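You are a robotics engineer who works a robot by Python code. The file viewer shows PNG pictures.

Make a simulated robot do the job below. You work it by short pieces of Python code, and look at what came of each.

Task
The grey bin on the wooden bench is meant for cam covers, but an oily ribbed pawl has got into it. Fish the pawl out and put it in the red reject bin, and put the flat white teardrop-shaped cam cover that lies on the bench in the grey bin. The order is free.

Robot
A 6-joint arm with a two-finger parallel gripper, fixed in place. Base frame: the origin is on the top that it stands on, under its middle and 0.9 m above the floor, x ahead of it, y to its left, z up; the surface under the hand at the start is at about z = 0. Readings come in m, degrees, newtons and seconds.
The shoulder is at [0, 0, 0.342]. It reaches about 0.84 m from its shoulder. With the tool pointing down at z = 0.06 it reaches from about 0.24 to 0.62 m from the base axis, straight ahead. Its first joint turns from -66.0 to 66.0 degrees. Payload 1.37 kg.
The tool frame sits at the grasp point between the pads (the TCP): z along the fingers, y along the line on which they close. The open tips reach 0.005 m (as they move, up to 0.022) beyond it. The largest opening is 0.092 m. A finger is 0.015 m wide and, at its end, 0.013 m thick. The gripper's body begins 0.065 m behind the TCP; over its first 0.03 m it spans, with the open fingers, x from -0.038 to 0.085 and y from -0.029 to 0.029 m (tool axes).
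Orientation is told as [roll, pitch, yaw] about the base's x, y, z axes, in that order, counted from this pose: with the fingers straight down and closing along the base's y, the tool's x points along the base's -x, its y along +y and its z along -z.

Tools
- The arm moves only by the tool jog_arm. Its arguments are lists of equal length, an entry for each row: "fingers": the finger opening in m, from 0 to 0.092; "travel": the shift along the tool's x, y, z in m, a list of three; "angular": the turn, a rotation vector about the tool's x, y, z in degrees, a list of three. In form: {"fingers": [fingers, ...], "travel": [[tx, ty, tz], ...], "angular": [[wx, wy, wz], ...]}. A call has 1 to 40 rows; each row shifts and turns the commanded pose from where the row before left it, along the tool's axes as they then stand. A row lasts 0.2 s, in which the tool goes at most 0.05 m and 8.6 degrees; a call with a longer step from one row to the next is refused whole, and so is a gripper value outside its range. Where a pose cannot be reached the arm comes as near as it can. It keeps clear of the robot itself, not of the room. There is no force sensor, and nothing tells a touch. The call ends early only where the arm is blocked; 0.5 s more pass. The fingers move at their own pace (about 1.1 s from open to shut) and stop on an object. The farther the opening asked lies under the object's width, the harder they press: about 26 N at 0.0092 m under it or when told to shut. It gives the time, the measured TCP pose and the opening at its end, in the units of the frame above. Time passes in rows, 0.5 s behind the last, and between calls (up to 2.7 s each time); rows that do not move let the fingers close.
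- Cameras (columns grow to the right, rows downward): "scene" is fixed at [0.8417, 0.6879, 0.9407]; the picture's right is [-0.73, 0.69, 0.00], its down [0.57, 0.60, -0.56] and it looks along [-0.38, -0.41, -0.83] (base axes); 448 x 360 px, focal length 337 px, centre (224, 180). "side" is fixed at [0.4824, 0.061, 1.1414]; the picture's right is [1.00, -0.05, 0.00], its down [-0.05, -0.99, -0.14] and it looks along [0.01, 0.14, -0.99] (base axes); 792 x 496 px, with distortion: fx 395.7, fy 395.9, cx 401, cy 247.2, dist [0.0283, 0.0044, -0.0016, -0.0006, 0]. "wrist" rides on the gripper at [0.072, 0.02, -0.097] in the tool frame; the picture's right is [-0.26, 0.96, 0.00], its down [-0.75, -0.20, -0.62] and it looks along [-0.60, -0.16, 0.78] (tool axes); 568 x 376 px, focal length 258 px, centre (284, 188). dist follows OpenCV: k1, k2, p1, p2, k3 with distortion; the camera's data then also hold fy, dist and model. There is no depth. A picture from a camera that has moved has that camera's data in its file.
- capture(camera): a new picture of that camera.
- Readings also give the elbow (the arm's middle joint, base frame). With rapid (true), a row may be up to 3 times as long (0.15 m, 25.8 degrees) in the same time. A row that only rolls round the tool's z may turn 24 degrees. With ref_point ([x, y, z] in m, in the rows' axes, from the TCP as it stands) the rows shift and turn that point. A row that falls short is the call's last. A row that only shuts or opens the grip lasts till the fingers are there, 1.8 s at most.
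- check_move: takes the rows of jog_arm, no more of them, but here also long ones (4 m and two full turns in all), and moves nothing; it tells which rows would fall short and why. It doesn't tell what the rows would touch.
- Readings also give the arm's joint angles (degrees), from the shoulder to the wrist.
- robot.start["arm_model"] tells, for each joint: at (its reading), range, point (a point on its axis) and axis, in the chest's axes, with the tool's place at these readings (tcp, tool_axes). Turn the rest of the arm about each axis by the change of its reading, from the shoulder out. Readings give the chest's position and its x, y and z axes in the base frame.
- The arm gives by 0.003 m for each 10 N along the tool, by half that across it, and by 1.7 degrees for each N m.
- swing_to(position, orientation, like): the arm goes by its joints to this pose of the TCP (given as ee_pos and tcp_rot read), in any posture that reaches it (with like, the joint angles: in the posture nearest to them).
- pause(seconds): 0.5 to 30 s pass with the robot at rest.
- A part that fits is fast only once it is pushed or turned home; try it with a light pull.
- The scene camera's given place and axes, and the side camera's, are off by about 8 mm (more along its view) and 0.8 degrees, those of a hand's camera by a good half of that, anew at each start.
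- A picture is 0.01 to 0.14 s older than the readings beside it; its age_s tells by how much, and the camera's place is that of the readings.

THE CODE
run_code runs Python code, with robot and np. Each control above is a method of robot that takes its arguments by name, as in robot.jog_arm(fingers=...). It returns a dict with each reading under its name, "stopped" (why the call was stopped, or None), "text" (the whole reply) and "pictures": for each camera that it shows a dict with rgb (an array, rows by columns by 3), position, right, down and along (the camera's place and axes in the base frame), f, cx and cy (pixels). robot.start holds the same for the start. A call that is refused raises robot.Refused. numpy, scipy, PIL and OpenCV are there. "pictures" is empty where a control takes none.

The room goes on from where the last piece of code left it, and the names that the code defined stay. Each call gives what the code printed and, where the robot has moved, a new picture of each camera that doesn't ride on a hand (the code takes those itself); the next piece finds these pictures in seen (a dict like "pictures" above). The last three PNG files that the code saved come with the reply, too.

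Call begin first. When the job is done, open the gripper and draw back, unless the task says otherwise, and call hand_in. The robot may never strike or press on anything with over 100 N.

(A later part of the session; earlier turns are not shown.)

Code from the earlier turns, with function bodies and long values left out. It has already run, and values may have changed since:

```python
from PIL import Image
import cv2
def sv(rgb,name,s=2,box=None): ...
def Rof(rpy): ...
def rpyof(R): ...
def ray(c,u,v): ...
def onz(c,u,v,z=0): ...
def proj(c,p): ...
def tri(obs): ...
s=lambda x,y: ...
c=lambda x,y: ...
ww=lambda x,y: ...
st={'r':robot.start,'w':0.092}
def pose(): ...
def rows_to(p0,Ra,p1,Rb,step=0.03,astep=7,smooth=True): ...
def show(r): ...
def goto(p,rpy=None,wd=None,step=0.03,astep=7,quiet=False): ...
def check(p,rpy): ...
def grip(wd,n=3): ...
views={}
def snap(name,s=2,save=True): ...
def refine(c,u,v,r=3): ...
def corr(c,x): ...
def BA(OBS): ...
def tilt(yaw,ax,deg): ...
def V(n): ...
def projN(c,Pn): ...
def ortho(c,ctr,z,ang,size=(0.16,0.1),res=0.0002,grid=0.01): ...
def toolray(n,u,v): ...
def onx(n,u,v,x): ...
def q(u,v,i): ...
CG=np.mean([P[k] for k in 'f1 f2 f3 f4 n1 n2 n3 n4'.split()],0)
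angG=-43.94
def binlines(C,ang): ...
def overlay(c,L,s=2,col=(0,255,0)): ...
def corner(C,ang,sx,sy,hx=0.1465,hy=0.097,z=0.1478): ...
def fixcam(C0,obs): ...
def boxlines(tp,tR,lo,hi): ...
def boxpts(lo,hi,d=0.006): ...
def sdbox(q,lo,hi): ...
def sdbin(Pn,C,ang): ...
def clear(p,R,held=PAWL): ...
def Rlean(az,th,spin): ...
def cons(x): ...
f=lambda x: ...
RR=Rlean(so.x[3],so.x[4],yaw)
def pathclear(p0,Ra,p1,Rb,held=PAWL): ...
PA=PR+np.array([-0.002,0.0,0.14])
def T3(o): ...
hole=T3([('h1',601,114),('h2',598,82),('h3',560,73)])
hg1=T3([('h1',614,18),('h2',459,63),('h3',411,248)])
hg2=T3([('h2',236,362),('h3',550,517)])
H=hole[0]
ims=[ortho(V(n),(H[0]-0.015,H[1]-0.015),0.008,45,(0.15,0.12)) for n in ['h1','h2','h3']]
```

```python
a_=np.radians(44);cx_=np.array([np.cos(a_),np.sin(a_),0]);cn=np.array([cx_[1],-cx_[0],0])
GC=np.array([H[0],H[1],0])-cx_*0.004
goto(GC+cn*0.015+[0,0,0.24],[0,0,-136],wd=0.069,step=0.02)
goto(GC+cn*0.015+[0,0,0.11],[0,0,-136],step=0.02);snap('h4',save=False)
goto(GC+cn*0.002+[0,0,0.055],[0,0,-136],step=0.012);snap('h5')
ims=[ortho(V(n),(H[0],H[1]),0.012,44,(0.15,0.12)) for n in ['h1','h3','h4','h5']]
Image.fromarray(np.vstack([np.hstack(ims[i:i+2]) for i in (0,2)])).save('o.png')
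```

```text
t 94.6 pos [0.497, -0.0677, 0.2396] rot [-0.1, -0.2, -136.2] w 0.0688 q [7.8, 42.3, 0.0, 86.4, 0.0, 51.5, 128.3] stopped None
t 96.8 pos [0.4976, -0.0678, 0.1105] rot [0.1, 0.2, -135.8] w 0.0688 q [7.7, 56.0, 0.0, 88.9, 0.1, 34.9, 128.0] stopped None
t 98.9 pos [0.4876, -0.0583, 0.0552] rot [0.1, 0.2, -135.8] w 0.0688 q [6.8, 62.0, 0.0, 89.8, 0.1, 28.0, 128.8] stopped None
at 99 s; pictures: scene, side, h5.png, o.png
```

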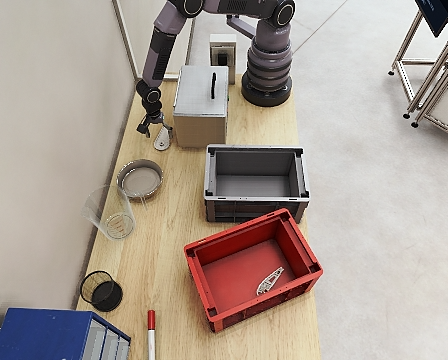

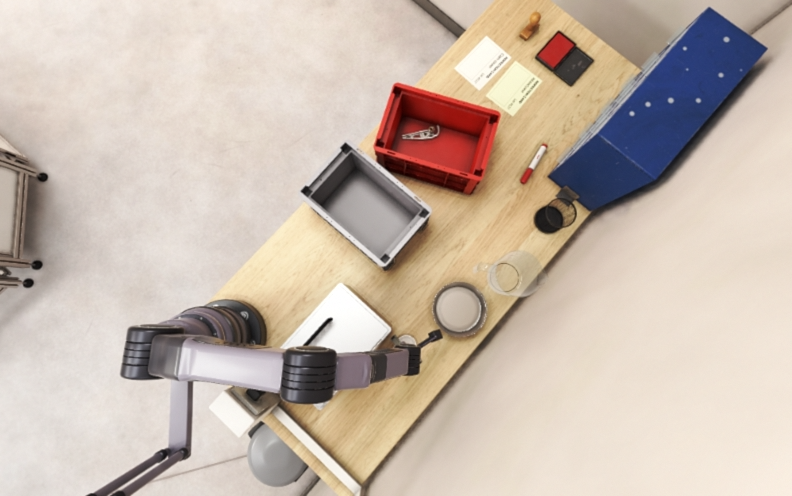

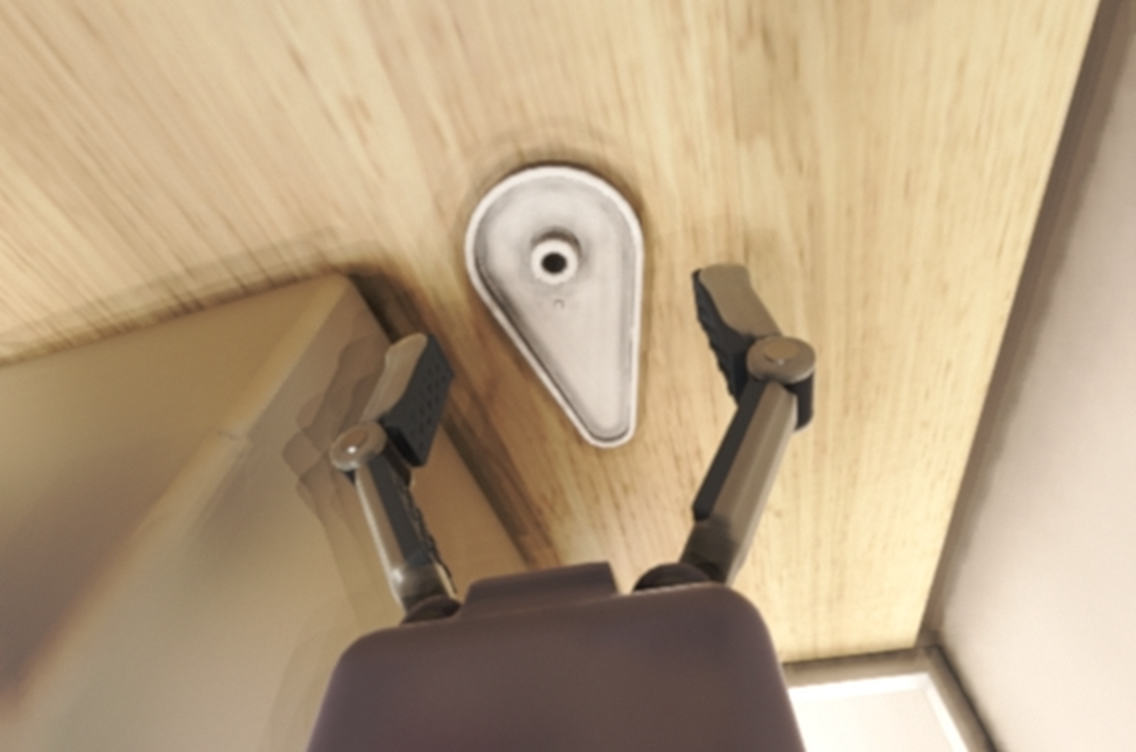

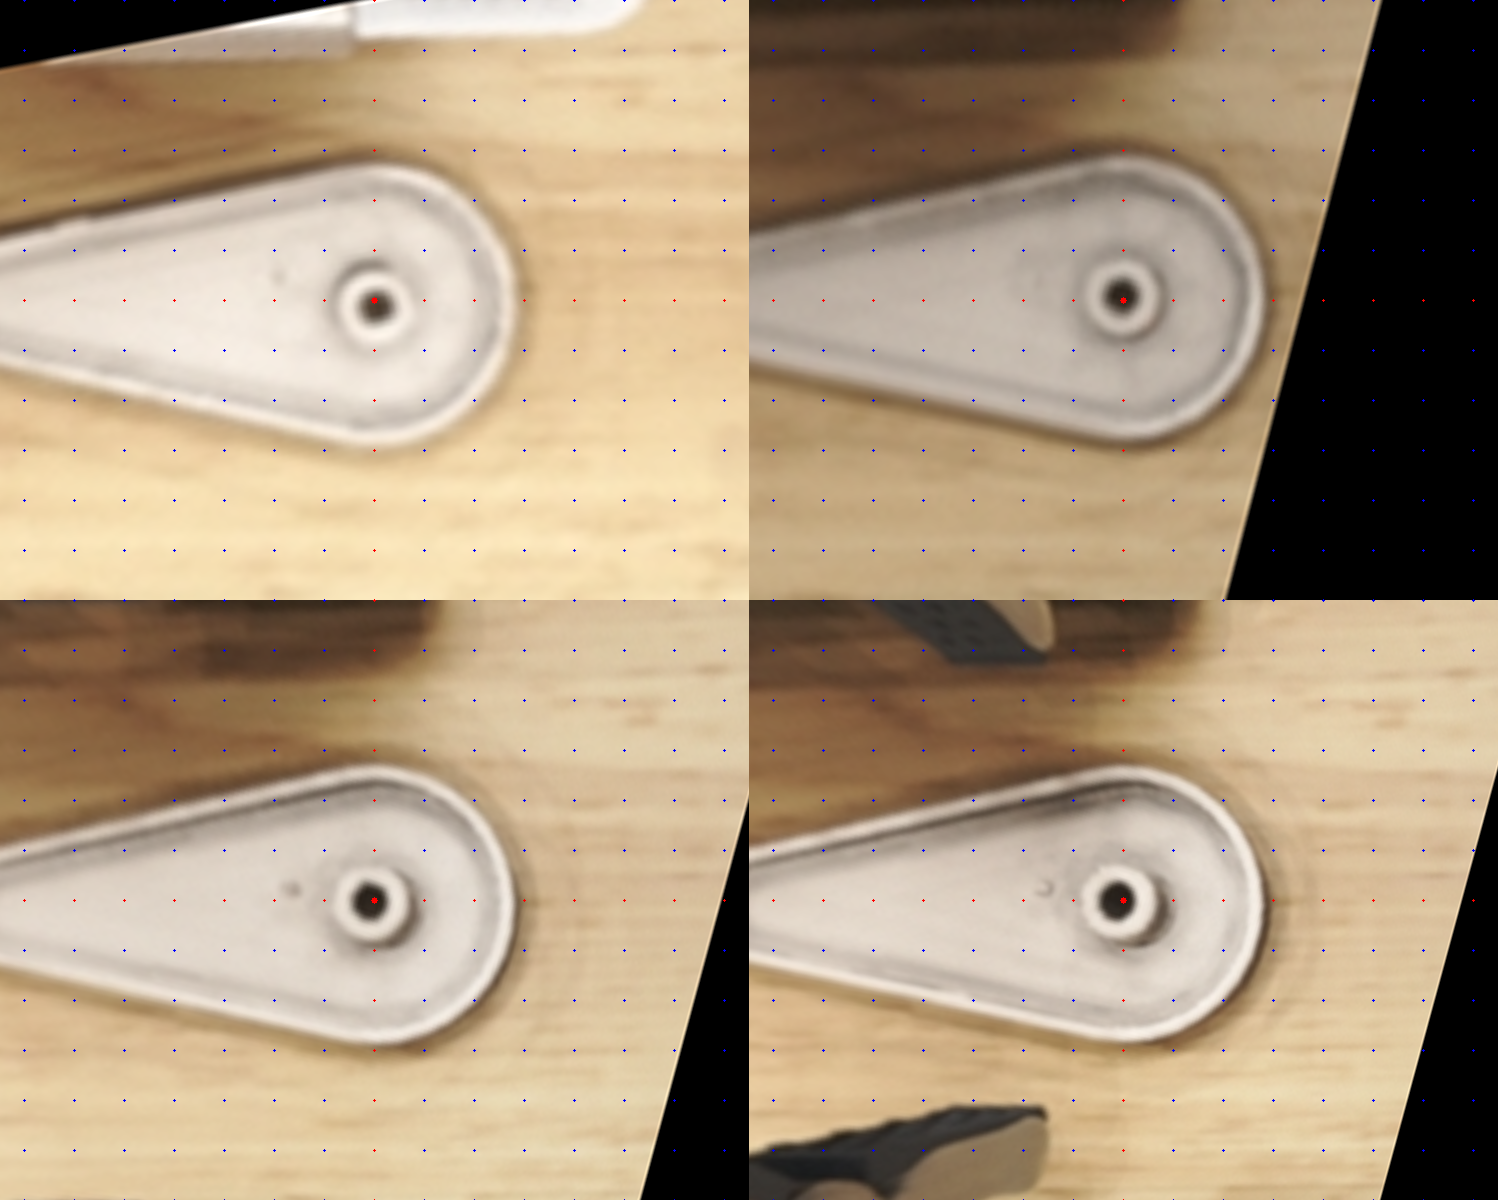

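```python
goto(GC+cn*0.001+[0,0,0.0208],[0,0,-136],step=0.007);snap('h6')
grip(0.060,3);grip(0.054,3);grip(0.046,4);snap('h7')
```

```text
t 101.1 pos [0.4888, -0.0571, 0.021] rot [0.1, -0.4, -136.3] w 0.0688 q [6.6, 66.7, 0.0, 87.4, -0.8, 26.0, 130.4] stopped None
t 102.5 pos [0.4891, -0.0573, 0.0212] rot [-0.2, -0.4, -136.2] w 0.0593 q [6.7, 66.8, 0.0, 87.2, -0.3, 26.4, 129.9] stopped None
t 103.5 pos [0.4892, -0.0573, 0.0212] rot [-0.2, -0.4, -136.2] w 0.0558 q [6.7, 66.8, 0.0, 87.2, -0.3, 26.4, 129.8] stopped None
t 104.9 pos [0.4891, -0.0573, 0.0214] rot [-0.2, -0.4, -136.2] w 0.0558 q [6.7, 66.8, 0.0, 87.1, -0.3, 26.5, 129.8] stopped None
at 105 s; pictures: scene, side, h6.png, h7.png
```

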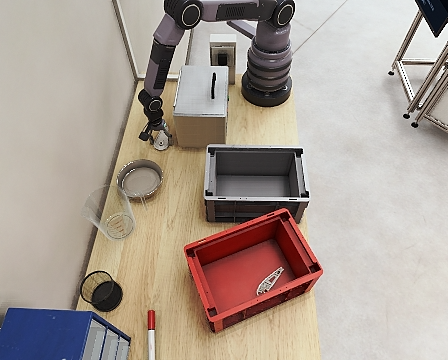

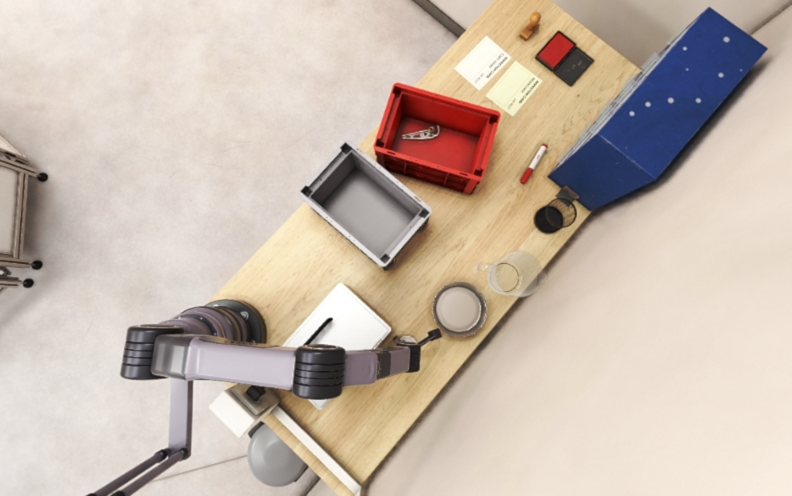

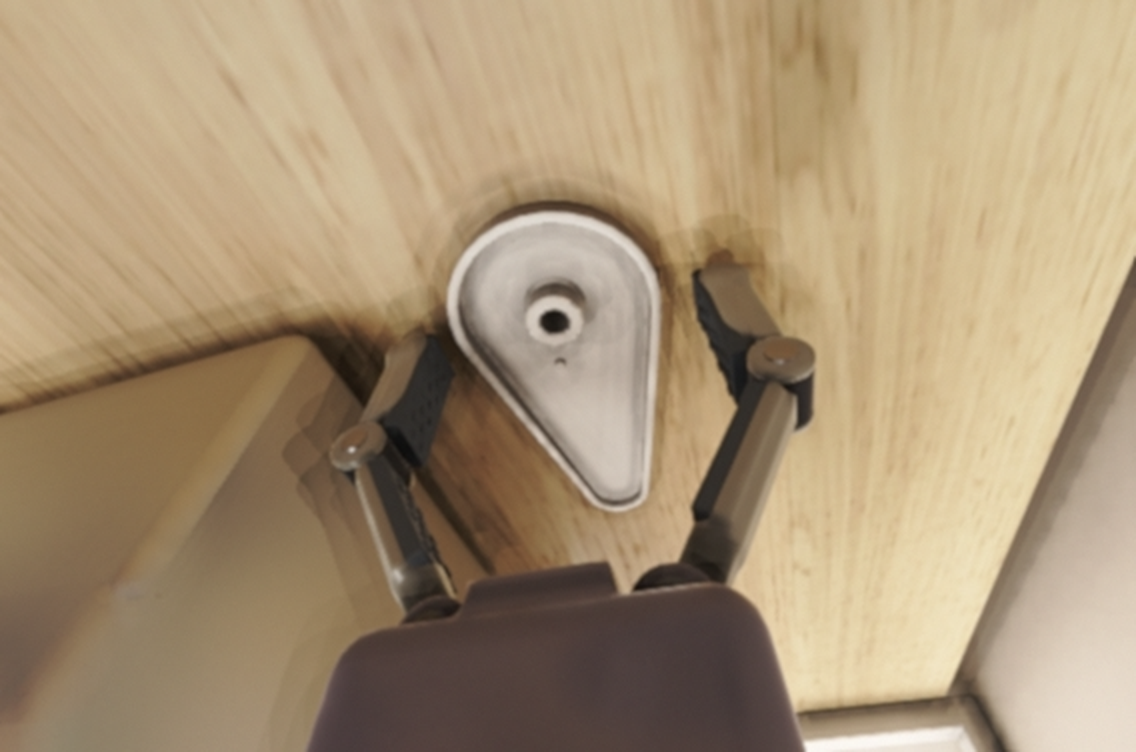

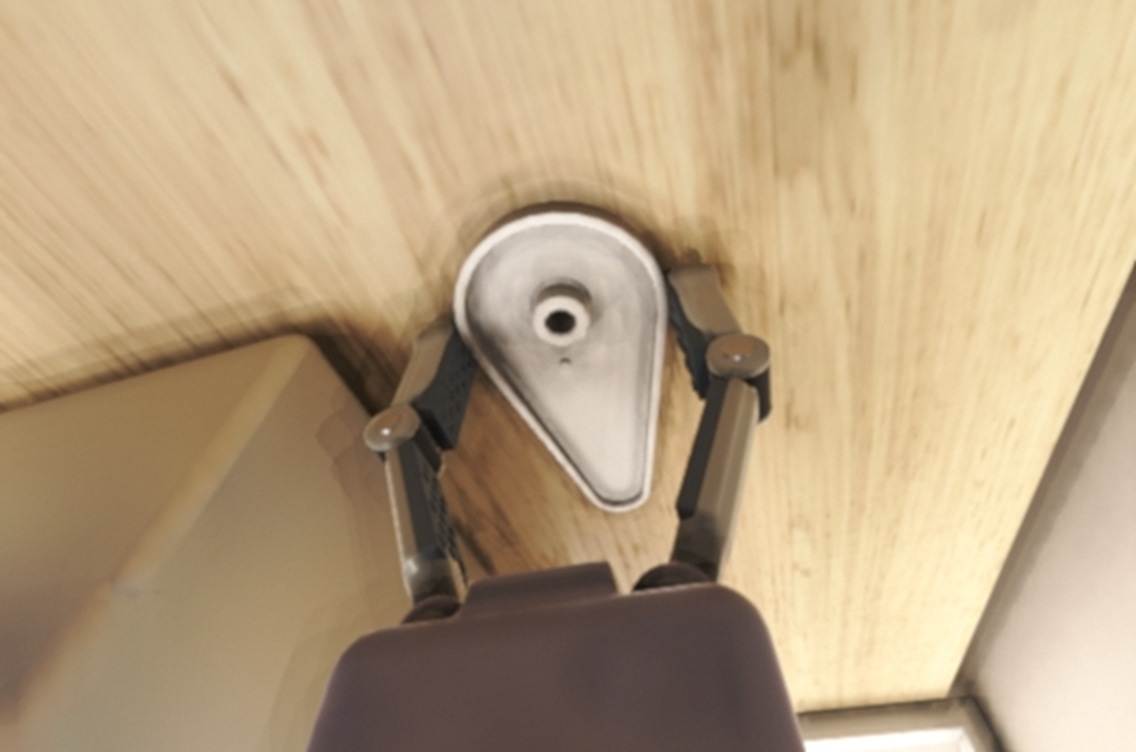

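```python
p,_=pose()
goto([p[0]+0.003,p[1]-0.003,0.05],[0,0,-136],step=0.006);snap('h8',save=False)
st['r']=robot.pause(seconds=1.5);snap('h9',save=False)
ims=[cv2.resize(np.asarray(views[n]['rgb'])[70:290,180:400],None,fx=2.5,fy=2.5,interpolation=cv2.INTER_CUBIC) for n in ('h7','h8','h9')]
Image.fromarray(np.hstack(ims)).save('g.png')
```

```text
t 107.3 pos [0.4903, -0.0614, 0.0495] rot [-0.2, 0.3, -136.3] w 0.0458 q [7.3, 63.2, 0.0, 88.4, 0.6, 28.4, 128.5] stopped None
at 110 s; pictures: scene, side, g.png
```

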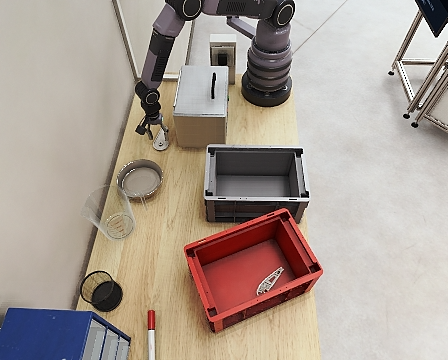

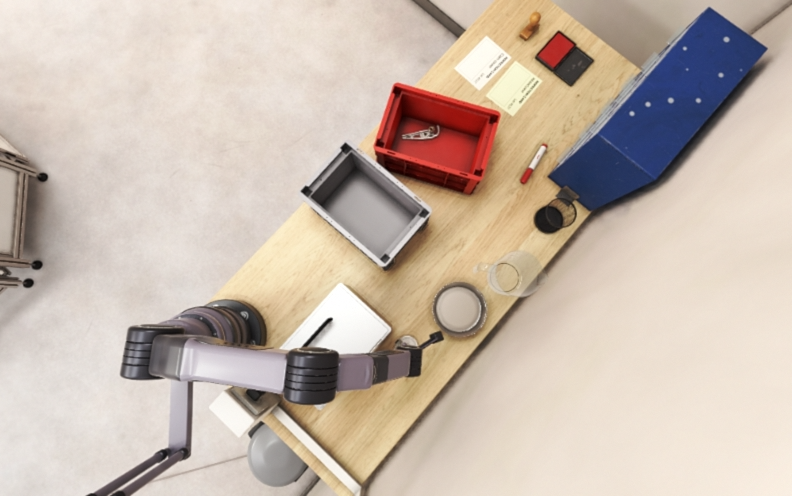

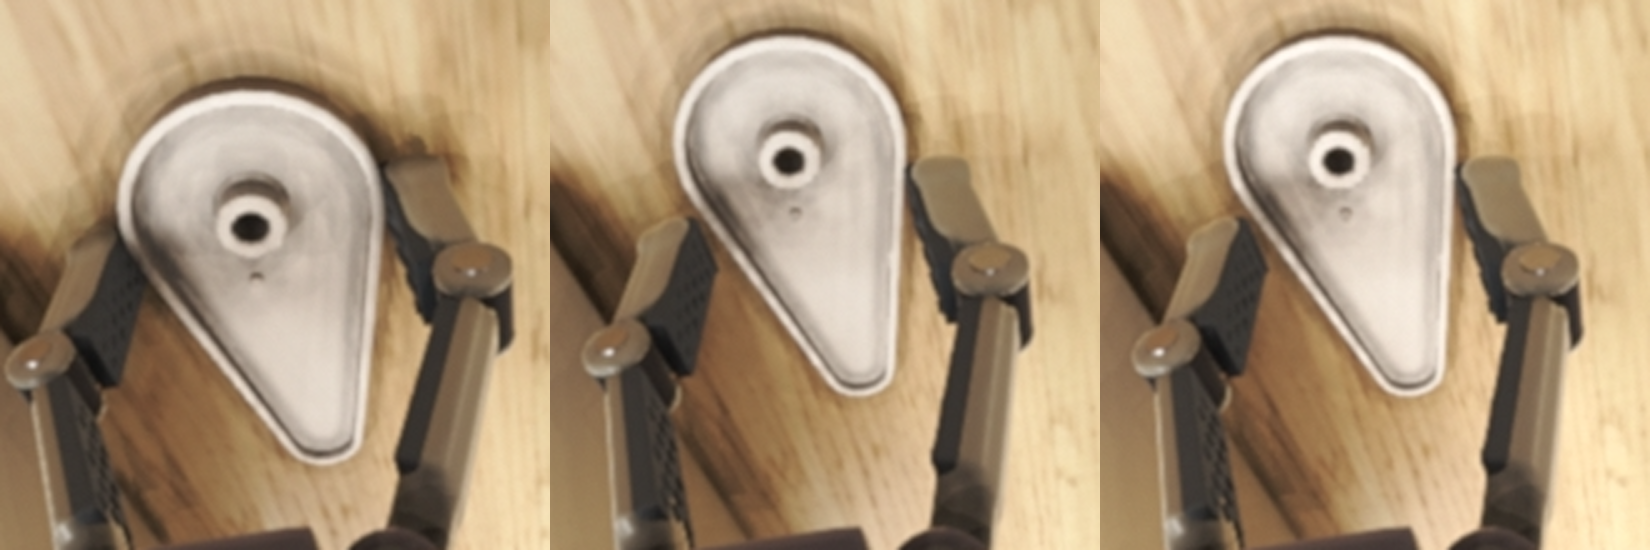

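```python
# bench height by photo-consistency of the wood grain
def hp(im):
    g=cv2.cvtColor(im,cv2.COLOR_RGB2GRAY).astype(np.float32);return cv2.GaussianBlur(g,(0,0),2)-cv2.GaussianBlur(g,(0,0),10)
ctr=np.array([H[0],H[1],0])+cx_*0.02+cn*0.075
for a,b in (('h6','h4'),('h6','h3'),('h4','h1'),('h5','h1'),('h3','h1'),('h9','h4')):
    sc_=[]
    zs=np.arange(-0.01,0.0101,0.0005)
    for z in zs:
        A_=hp(ortho(V(a),ctr,z,44,(0.06,0.06),0.0003,0));B_=hp(ortho(V(b),ctr,z,44,(0.06,0.06),0.0003,0))
        sc_.append(np.corrcoef(A_.ravel(),B_.ravel())[0,1])
    print(a,b,zs[np.argmax(sc_)].round(4),round(max(sc_),2))
print('hole',T3([('h1',601,114),('h2',598,82),('h3',560,73),('h5',554,262),('h6',554,321)]))
print('hole',T3([('h3',560,73),('h5',554,262),('h6',554,321)]))
ims=[cv2.resize(np.asarray(views[n]['rgb'])[90:200,195:385],None,fx=7,fy=7,interpolation=cv2.INTER_CUBIC) for n in ('h6','h7')]
Image.fromarray(np.vstack(ims)).save('g.png')
ims=[ortho(V(n),(H[0]-0.014,H[1]-0.014),0.008,44,(0.15,0.09)) for n in ['h4','h5','h6','h7','h9','h3']]
Image.fromarray(np.vstack([np.hstack(ims[i:i+2]) for i in (0,2,4)])).save('o.png')
```

```text
h6 h4 -0.0005 0.61
h6 h3 0.002 0.02
h4 h1 0.0055 0.2
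h5 h1 0.009 0.17
h3 h1 0.0085 0.05
h9 h4 -0.006 0.54
hole (array([ 0.4898, -0.0544,  0.0137]), [0.0009, 0.0003, 0.0006, 0.0003, 0.0004])
hole (array([ 0.4894, -0.0543,  0.0129]), [0.0003, 0.0005, 0.0002])
at 110 s; pictures: g.png, o.png
```

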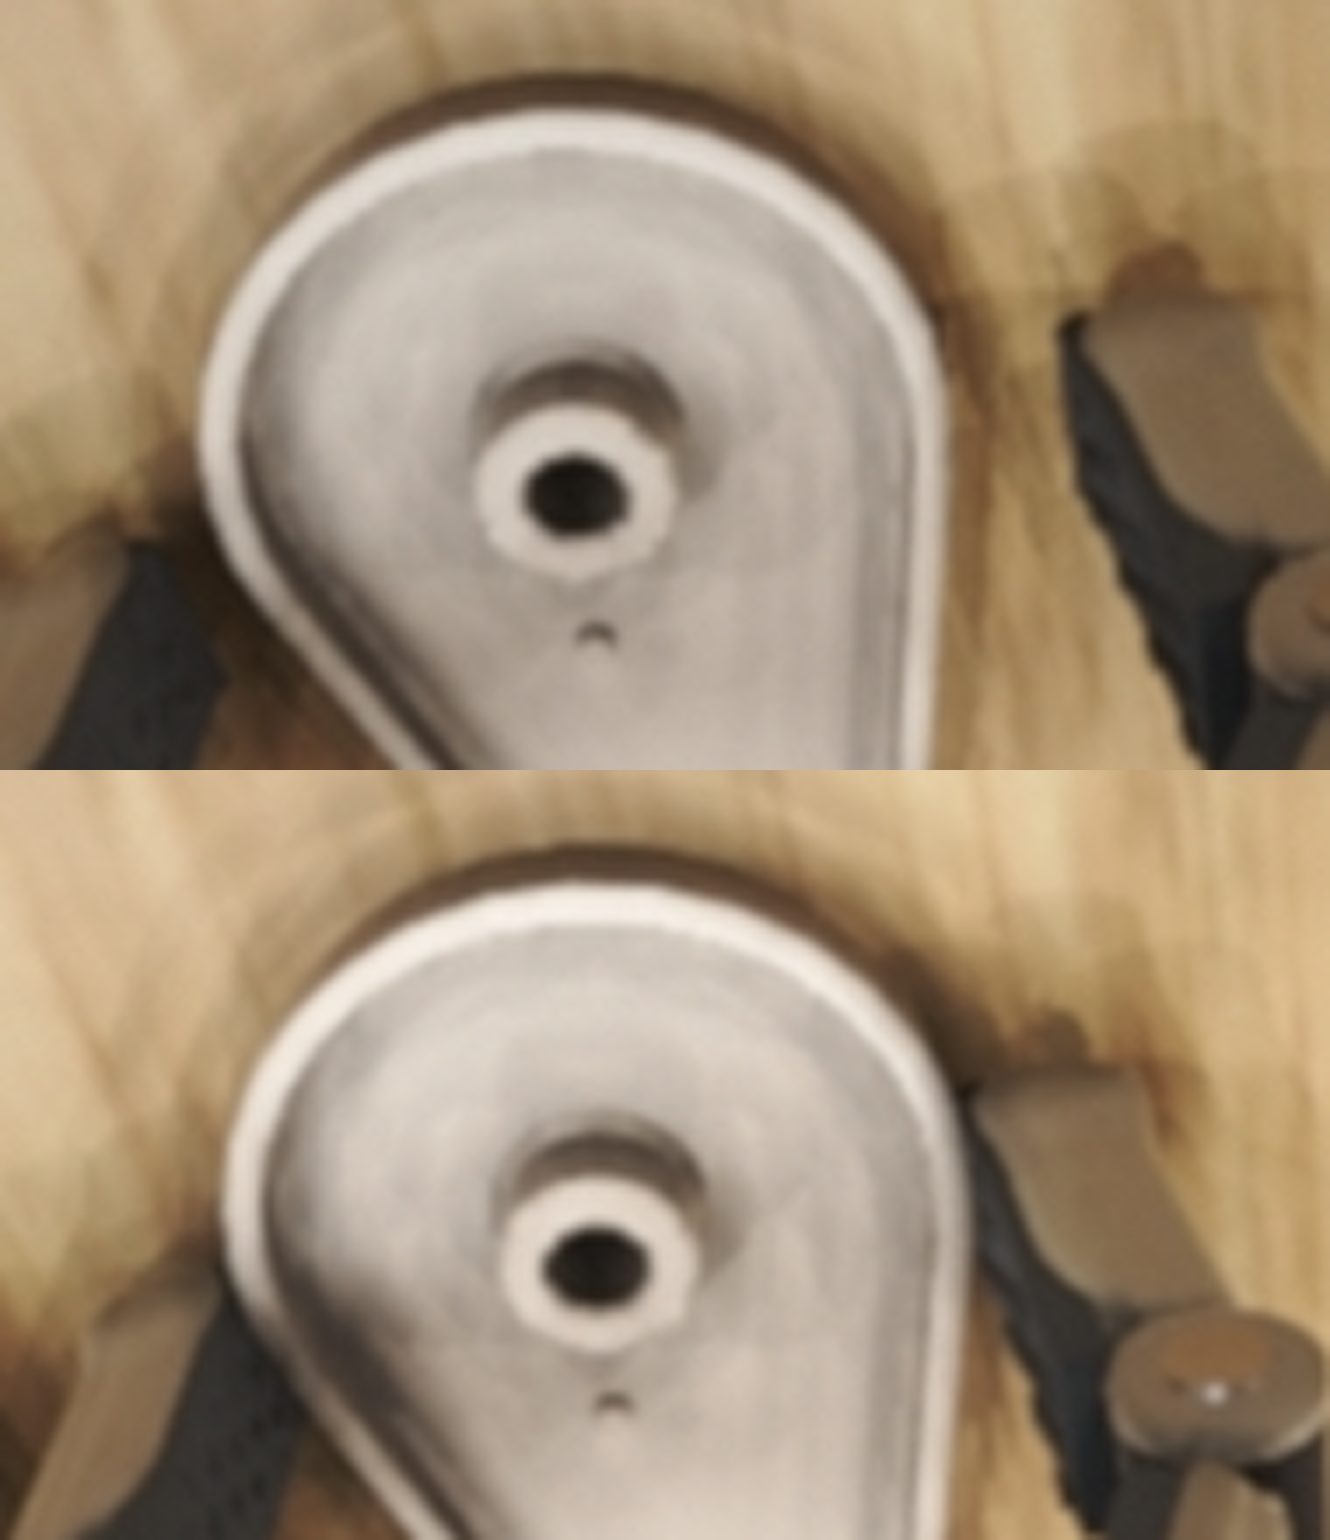

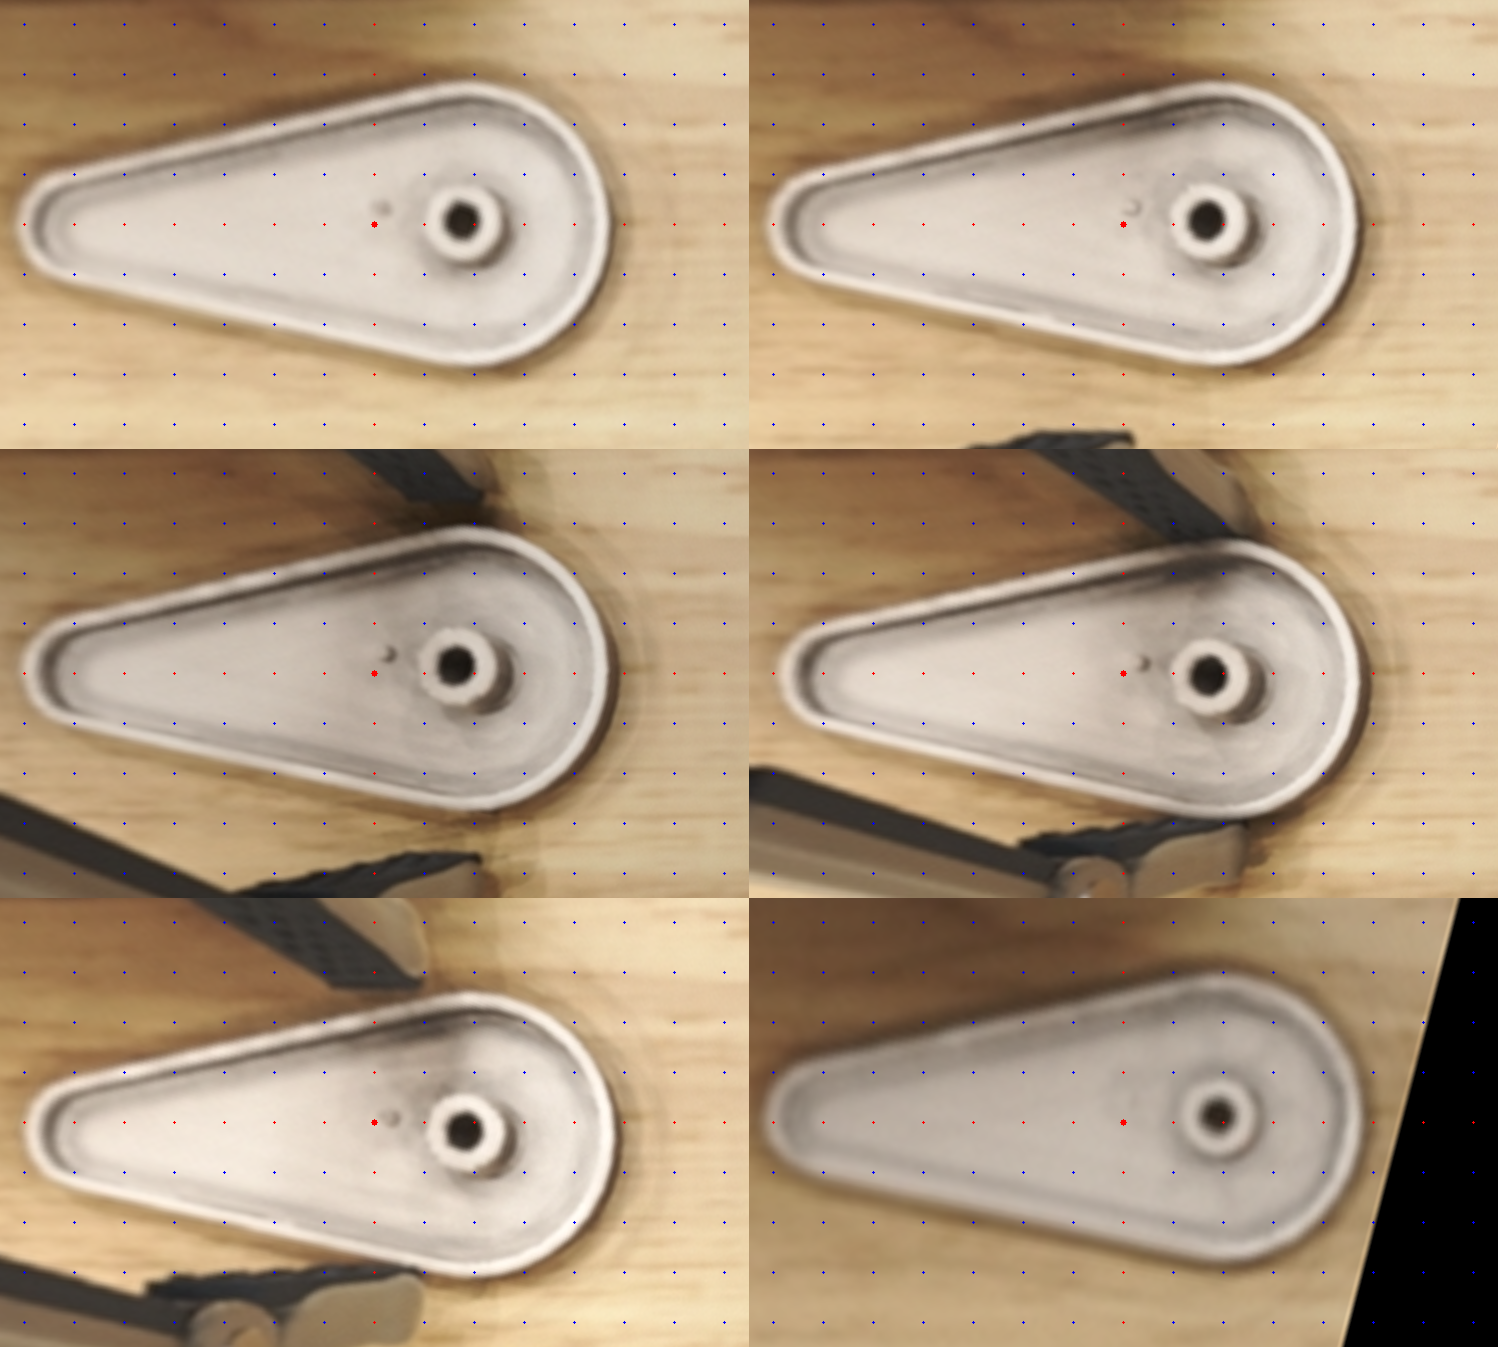

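```python
grip(0.066,3)
GC2=GC+cn*0.0022-cx_*0.001
goto(GC2+[0,0,0.03],[0,0,-136],step=0.007)
goto(GC2+[0,0,0.0205],[0,0,-136],step=0.004)
def nudge(d):
    _,Ra=pose();r=robot.jog_arm(fingers=[st['w']]*2,travel=[(Ra.T@np.array(d)/2).tolist()]*2,angular=[[0,0,0]]*2);st['r']=r;show(r);return r
nudge([0,0,-0.0017]);nudge([0,0,-0.0017]);snap('i1')
```

```text
t 110.9 pos [0.4903, -0.0613, 0.0494] rot [-0.2, 0.2, -135.8] w 0.0656 q [7.3, 63.3, 0.0, 88.4, 0.6, 28.4, 128.0] stopped None
t 112.3 pos [0.4865, -0.0583, 0.0305] rot [0.3, 0.3, -136.3] w 0.0656 q [6.9, 65.4, 0.0, 88.6, -0.1, 25.7, 129.4] stopped None
t 113.6 pos [0.4879, -0.059, 0.0195] rot [0.0, -0.2, -135.9] w 0.0656 q [6.9, 67.2, 0.0, 86.7, -0.5, 26.3, 129.5] stopped None
t 114.3 pos [0.4886, -0.0598, 0.018] rot [0.0, -0.2, -135.9] w 0.0656 q [6.9, 67.4, 0.0, 86.7, -0.5, 26.2, 129.5] stopped None
t 114.8 pos [0.4881, -0.0609, 0.0178] rot [0.0, -0.2, -135.9] w 0.0656 q [6.9, 67.5, 0.0, 86.6, -0.5, 26.2, 129.5] stopped None
at 115 s; pictures: scene, side, i1.png
```

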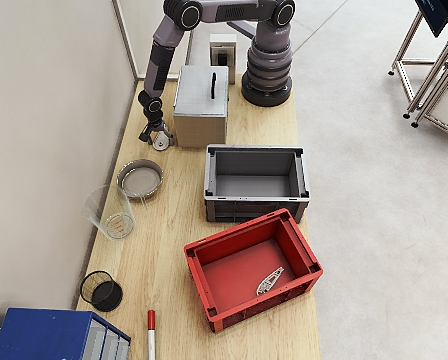

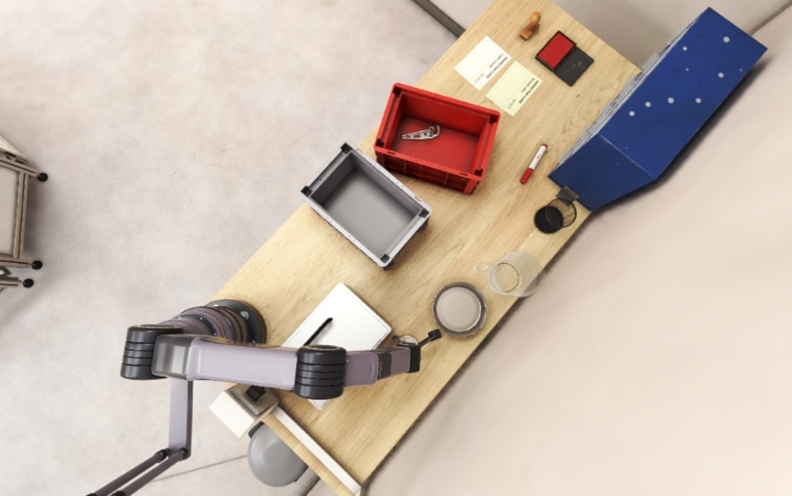

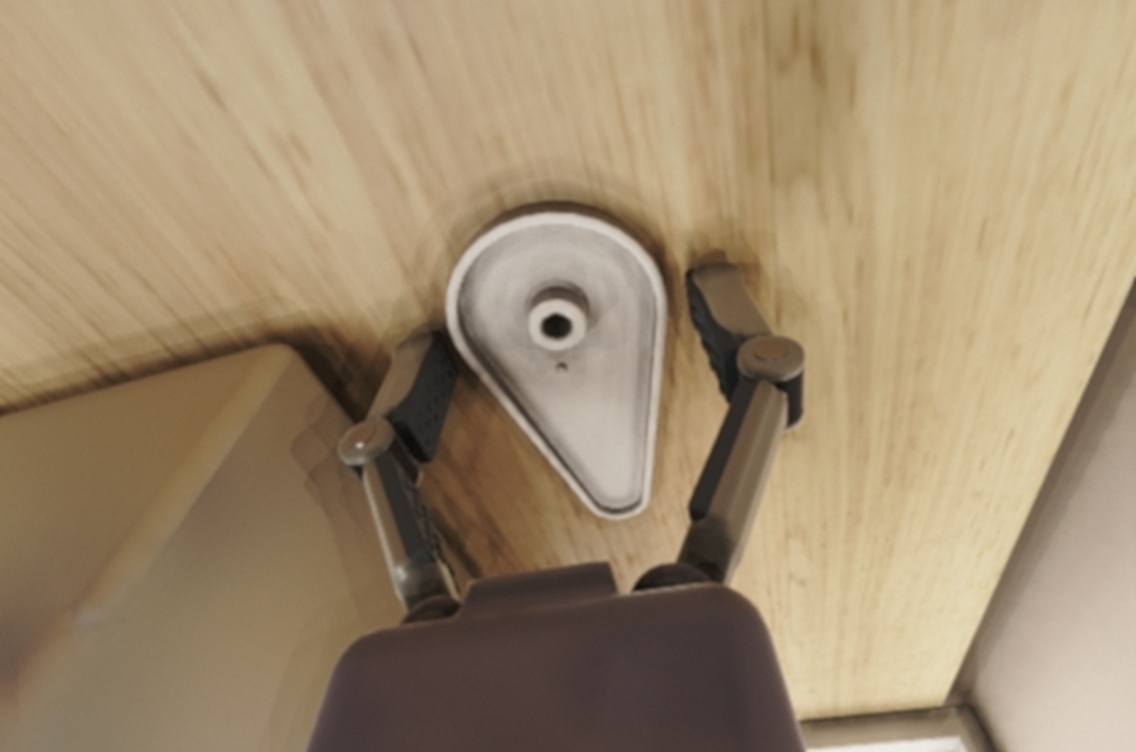

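```python
def holepx(n):
    return np.array(refine(views[n],278,162,7))
def holetool(n):
    g=np.asarray(views[n]['rgb']).astype(float).mean(2)
    sub=cv2.GaussianBlur(g,(0,0),2)[145:180,262:296];y,x=np.unravel_index(sub.argmin(),sub.shape)
    x+=262;y+=145;p=g[y-8:y+9,x-8:x+9];wgt=np.clip(120-p,0,None);yy,xx=np.mgrid[y-8:y+9,x-8:x+9]
    return (wgt*xx).sum()/wgt.sum(),(wgt*yy).sum()/wgt.sum()
def flow(a,b):
    A_=cv2.cvtColor(np.asarray(views[a]['rgb']),cv2.COLOR_RGB2GRAY).astype(np.float32)[20:260,20:560]
    B_=cv2.cvtColor(np.asarray(views[b]['rgb']),cv2.COLOR_RGB2GRAY).astype(np.float32)[20:260,20:560]
    m=np.zeros(A_.shape,np.uint8);m[:100,:480]=1;m[60:240,215:305]=1;m[:240,400:460]=1
    Wm=np.eye(2,3,dtype=np.float32);_,Wm=cv2.findTransformECC(A_,B_,Wm,cv2.MOTION_AFFINE,(3,100,1e-6),m,3)
    return np.sqrt(abs(np.linalg.det(Wm[:,:2])))-1
nudge([0,0,-0.001]);snap('i2',save=False)
nudge([0,0,-0.001]);snap('i3',save=False)
for n in ('h6','i1','i2','i3'): print(n,holetool(n),views[n]['position'],views[n]['tp'])
print(flow('i1','i2'),flow('i2','i3'))
ims=[cv2.resize(np.asarray(views[n]['rgb'])[100:200,195:385],None,fx=5,fy=5,interpolation=cv2.INTER_CUBIC) for n in ('i1','i2','i3')]
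Image.fromarray(np.vstack(ims)).save('g.png')
```

```text
t 115.8 pos [0.4883, -0.0599, 0.0151] rot [0.0, -0.2, -135.9] w 0.0656 q [6.9, 67.7, 0.0, 86.5, -0.5, 26.1, 129.5] stopped None
t 116.9 pos [0.488, -0.0595, 0.0156] rot [0.0, -0.2, -135.9] w 0.0656 q [6.9, 67.7, 0.0, 86.5, -0.5, 26.0, 129.5] stopped None
h6 (np.float64(276.6589157456299), np.float64(160.48489718277526)) [ 0.5529 -0.023   0.1187] [ 0.4888 -0.0571  0.0211]
i1 (np.float64(277.6889044126208), np.float64(162.7501455349866)) [ 0.5536 -0.0251  0.1135] [ 0.4881 -0.061   0.0178]
i2 (np.float64(277.606958676579), np.float64(163.82804232804236)) [ 0.5549 -0.0256  0.1127] [ 0.4883 -0.0599  0.0152]
i3 (np.float64(277.51599828041515), np.float64(164.61447521955415)) [ 0.5551 -0.025   0.1127] [ 0.488  -0.0595  0.0156]
0.0038269758 0.0033496618
at 117 s; pictures: scene, side, g.png
```

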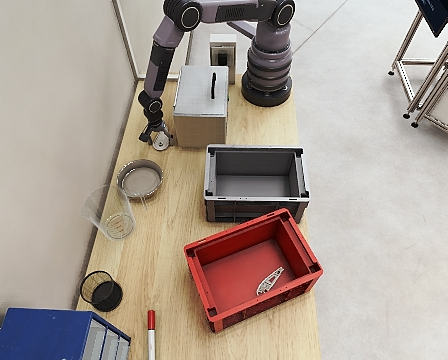

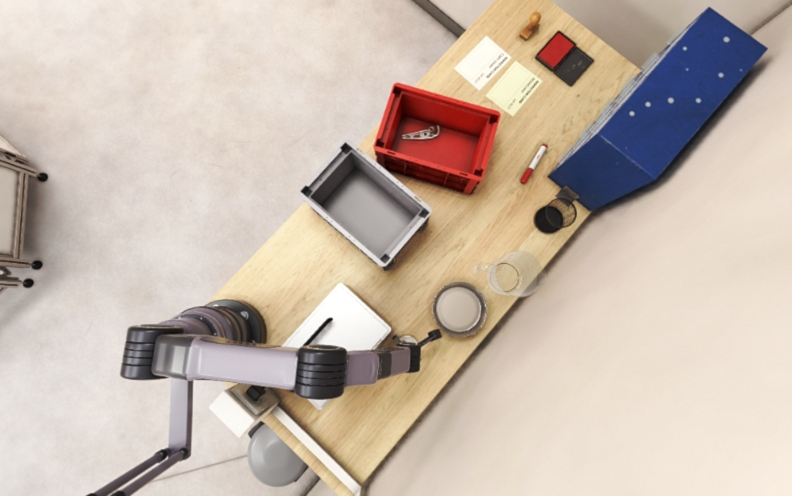

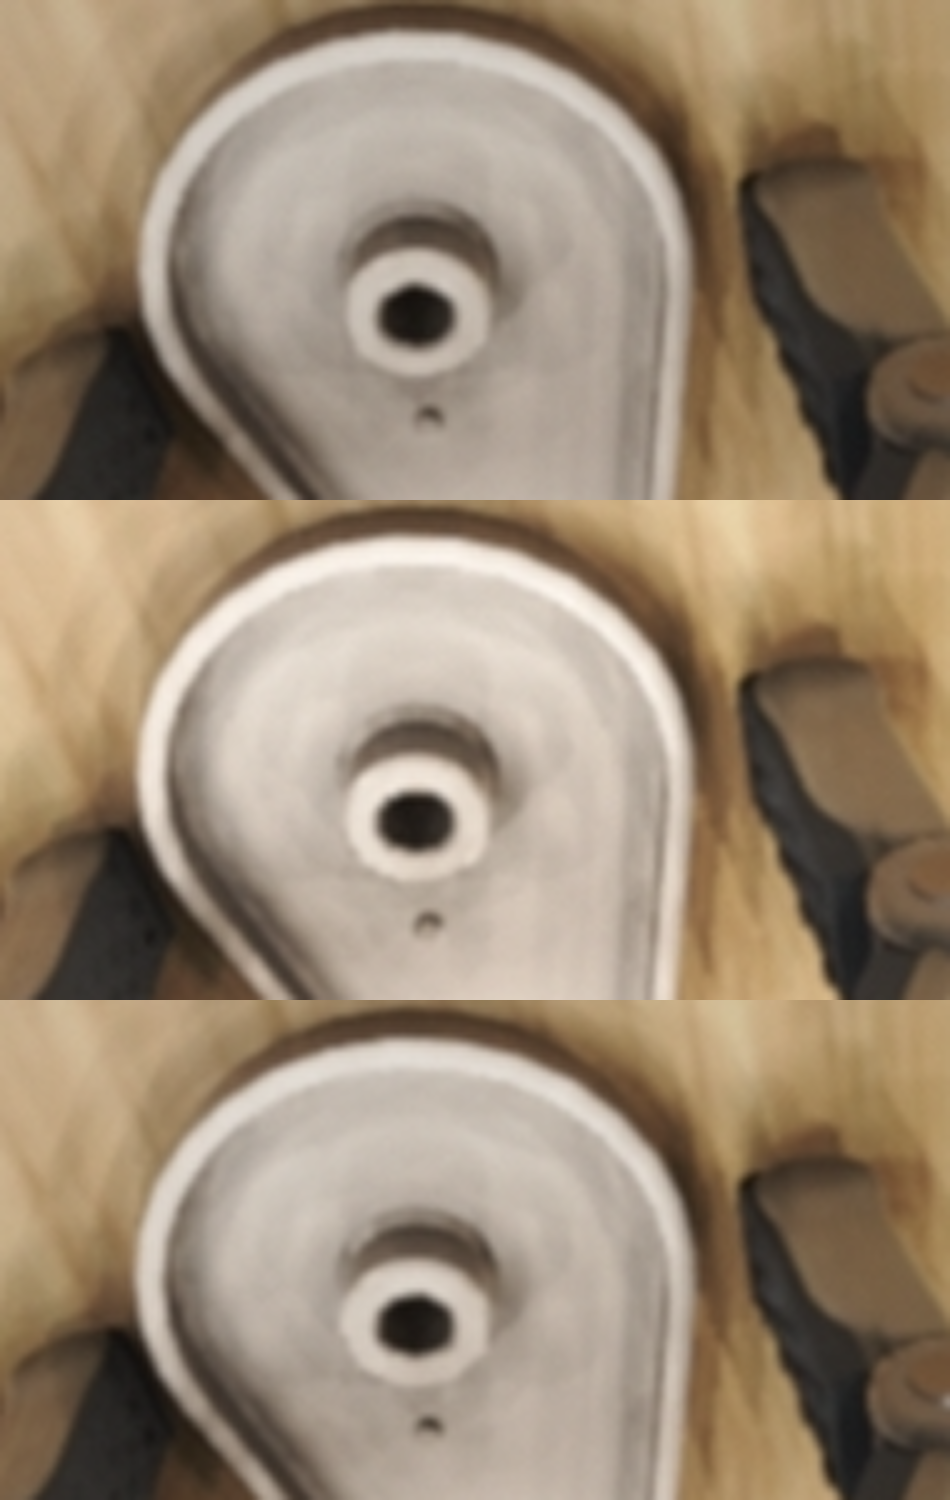

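```python
nudge([0,0,0.0017])
grip(0.060,3);grip(0.054,3);grip(0.048,4);snap('i4',save=False)
for i in range(3): nudge([0,0,0.003])
snap('i5',save=False)
nudge([0.001,-0.001,0.01]);nudge([0.001,-0.001,0.01]);st['r']=robot.pause(seconds=1.5);snap('i6',save=False)
ims=[cv2.resize(np.asarray(views[n]['rgb'])[70:290,180:400],None,fx=2.5,fy=2.5,interpolation=cv2.INTER_CUBIC) for n in ('i4','i5','i6')]
Image.fromarray(np.hstack(ims)).save('g.png')
```

```text
t 118.0 pos [0.4889, -0.0599, 0.0172] rot [0.0, -0.2, -135.9] w 0.0656 q [6.9, 67.6, 0.0, 86.5, -0.5, 26.1, 129.6] stopped None
t 119.0 pos [0.4892, -0.0586, 0.0168] rot [0.0, -0.2, -135.9] w 0.0596 q [6.9, 67.5, 0.0, 86.6, -0.5, 26.1, 129.5] stopped None
t 120.0 pos [0.4893, -0.0594, 0.0171] rot [0.0, -0.1, -135.8] w 0.0559 q [6.9, 67.4, 0.0, 86.6, -0.4, 26.1, 129.4] stopped None
t 121.2 pos [0.4894, -0.0595, 0.0173] rot [0.0, -0.1, -135.8] w 0.0559 q [6.9, 67.4, 0.0, 86.6, -0.3, 26.1, 129.3] stopped None
t 122.5 pos [0.4896, -0.0608, 0.0181] rot [0.0, -0.1, -135.8] w 0.0559 q [6.9, 67.2, 0.0, 86.7, -0.4, 26.2, 129.3] stopped None
t 123.0 pos [0.4887, -0.0598, 0.0209] rot [0.0, -0.1, -135.8] w 0.0559 q [6.9, 66.9, 0.0, 87.0, -0.4, 26.3, 129.3] stopped None
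t 123.8 pos [0.4883, -0.0584, 0.0242] rot [0.0, -0.1, -135.8] w 0.0559 q [6.9, 66.4, 0.0, 87.2, -0.4, 26.5, 129.3] stopped None
t 125.0 pos [0.4897, -0.0606, 0.0355] rot [0.0, -0.1, -135.8] w 0.0559 q [7.0, 65.1, 0.0, 87.6, -0.3, 27.5, 129.2] stopped None
t 125.9 pos [0.4908, -0.0625, 0.0456] rot [0.0, -0.1, -135.9] w 0.0559 q [7.2, 63.8, 0.0, 88.0, -0.3, 28.3, 129.0] stopped None
at 128 s; pictures: scene, side, g.png
```

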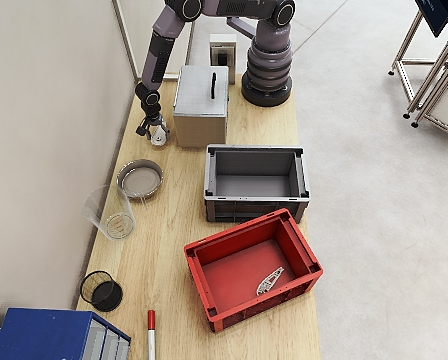

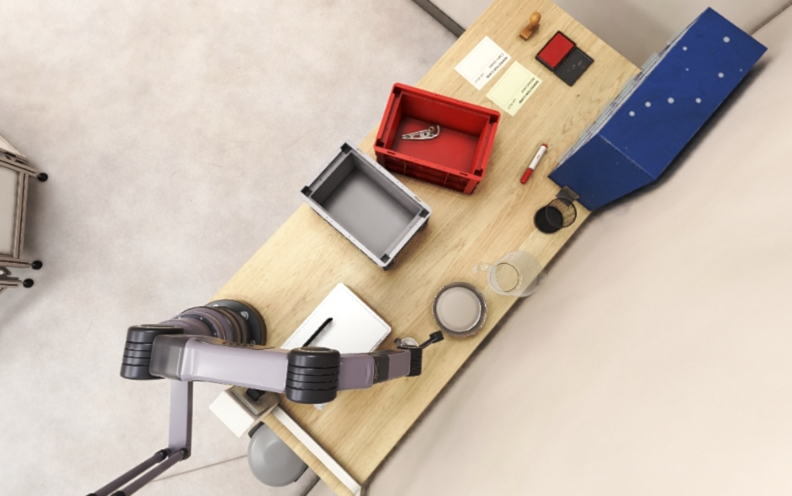

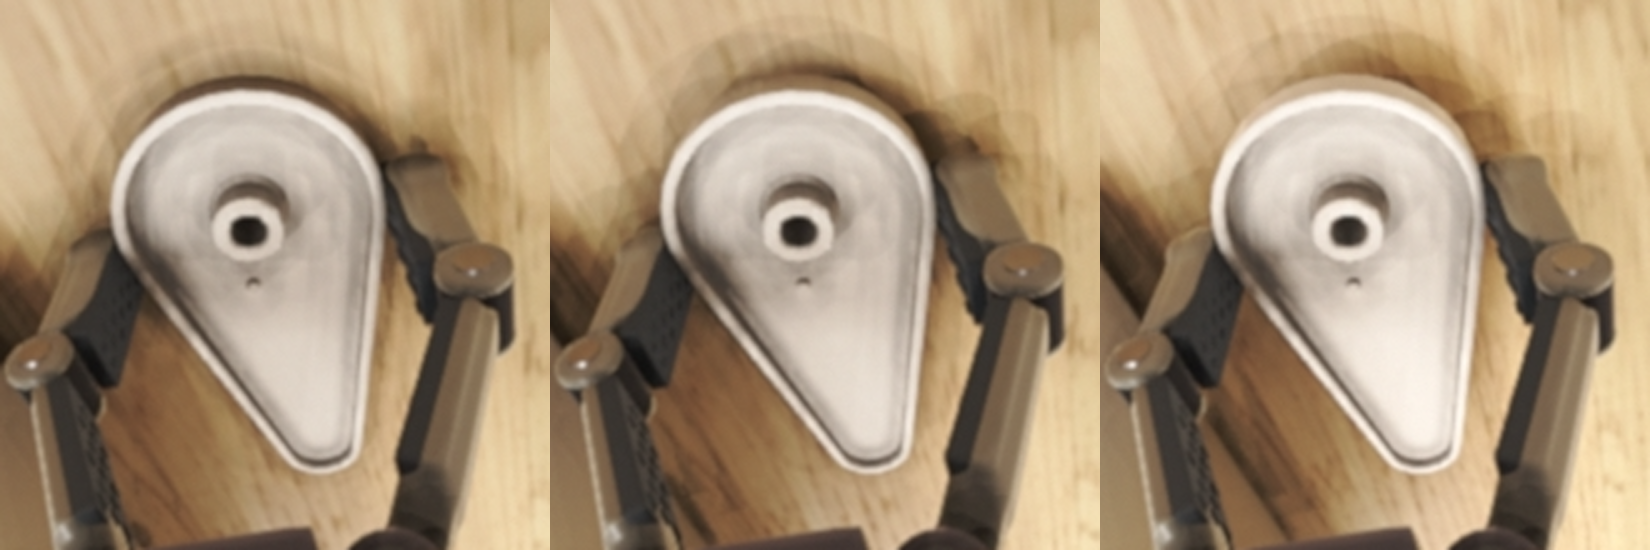

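```python
goto(GC+cn*0.022+[0,0,0.10],[0,0,-136],step=0.012)
goto(GC+cn*0.022+[0,0,0.23],[0,0,-136],step=0.015)
if st['r']['width']>0.054:
    goto([0.50,0.10,0.23],[0,0,-100],step=0.015,astep=4)
eg=np.array([np.cos(np.radians(angG)),np.sin(np.radians(angG)),0]);PG=CG+eg*0.005
if st['r']['width']>0.054:
    goto(PG+[0,0,0.22],[0,0,angG],step=0.015,astep=4)
snap('j1',save=False)
Image.fromarray(overlay(V('j1'),binlines(CG,angG))).save('o.png')
print(clear(PG+[0,0,0.0215],Rof([0,0,angG]),None))
```

```text
t 129.5 pos [0.5029, -0.0714, 0.1012] rot [0.0, -0.1, -135.9] w 0.0559 q [8.1, 58.0, 0.0, 86.6, -0.3, 35.5, 128.1] stopped None
t 132.2 pos [0.5015, -0.0729, 0.2287] rot [0.0, -0.1, -135.9] w 0.0559 q [8.3, 44.1, 0.0, 85.4, -0.2, 50.6, 127.8] stopped None
t 135.3 pos [0.5007, 0.0997, 0.2308] rot [-0.1, -0.2, -100.5] w 0.0559 q [-11.2, 44.4, 0.0, 84.4, -0.2, 51.3, 111.8] stopped None
t 139.4 pos [0.4071, 0.3188, 0.2195] rot [0.4, 0.2, -43.8] w 0.0559 q [-38.0, 46.1, 0.0, 83.1, 0.3, 50.5, 81.6] stopped None
(array([ 0.0753, -0.0055,  0.1077,  0.0464,  1.    ]), np.float64(0.5331362938868373))
at 140 s; pictures: scene, side, o.png
```

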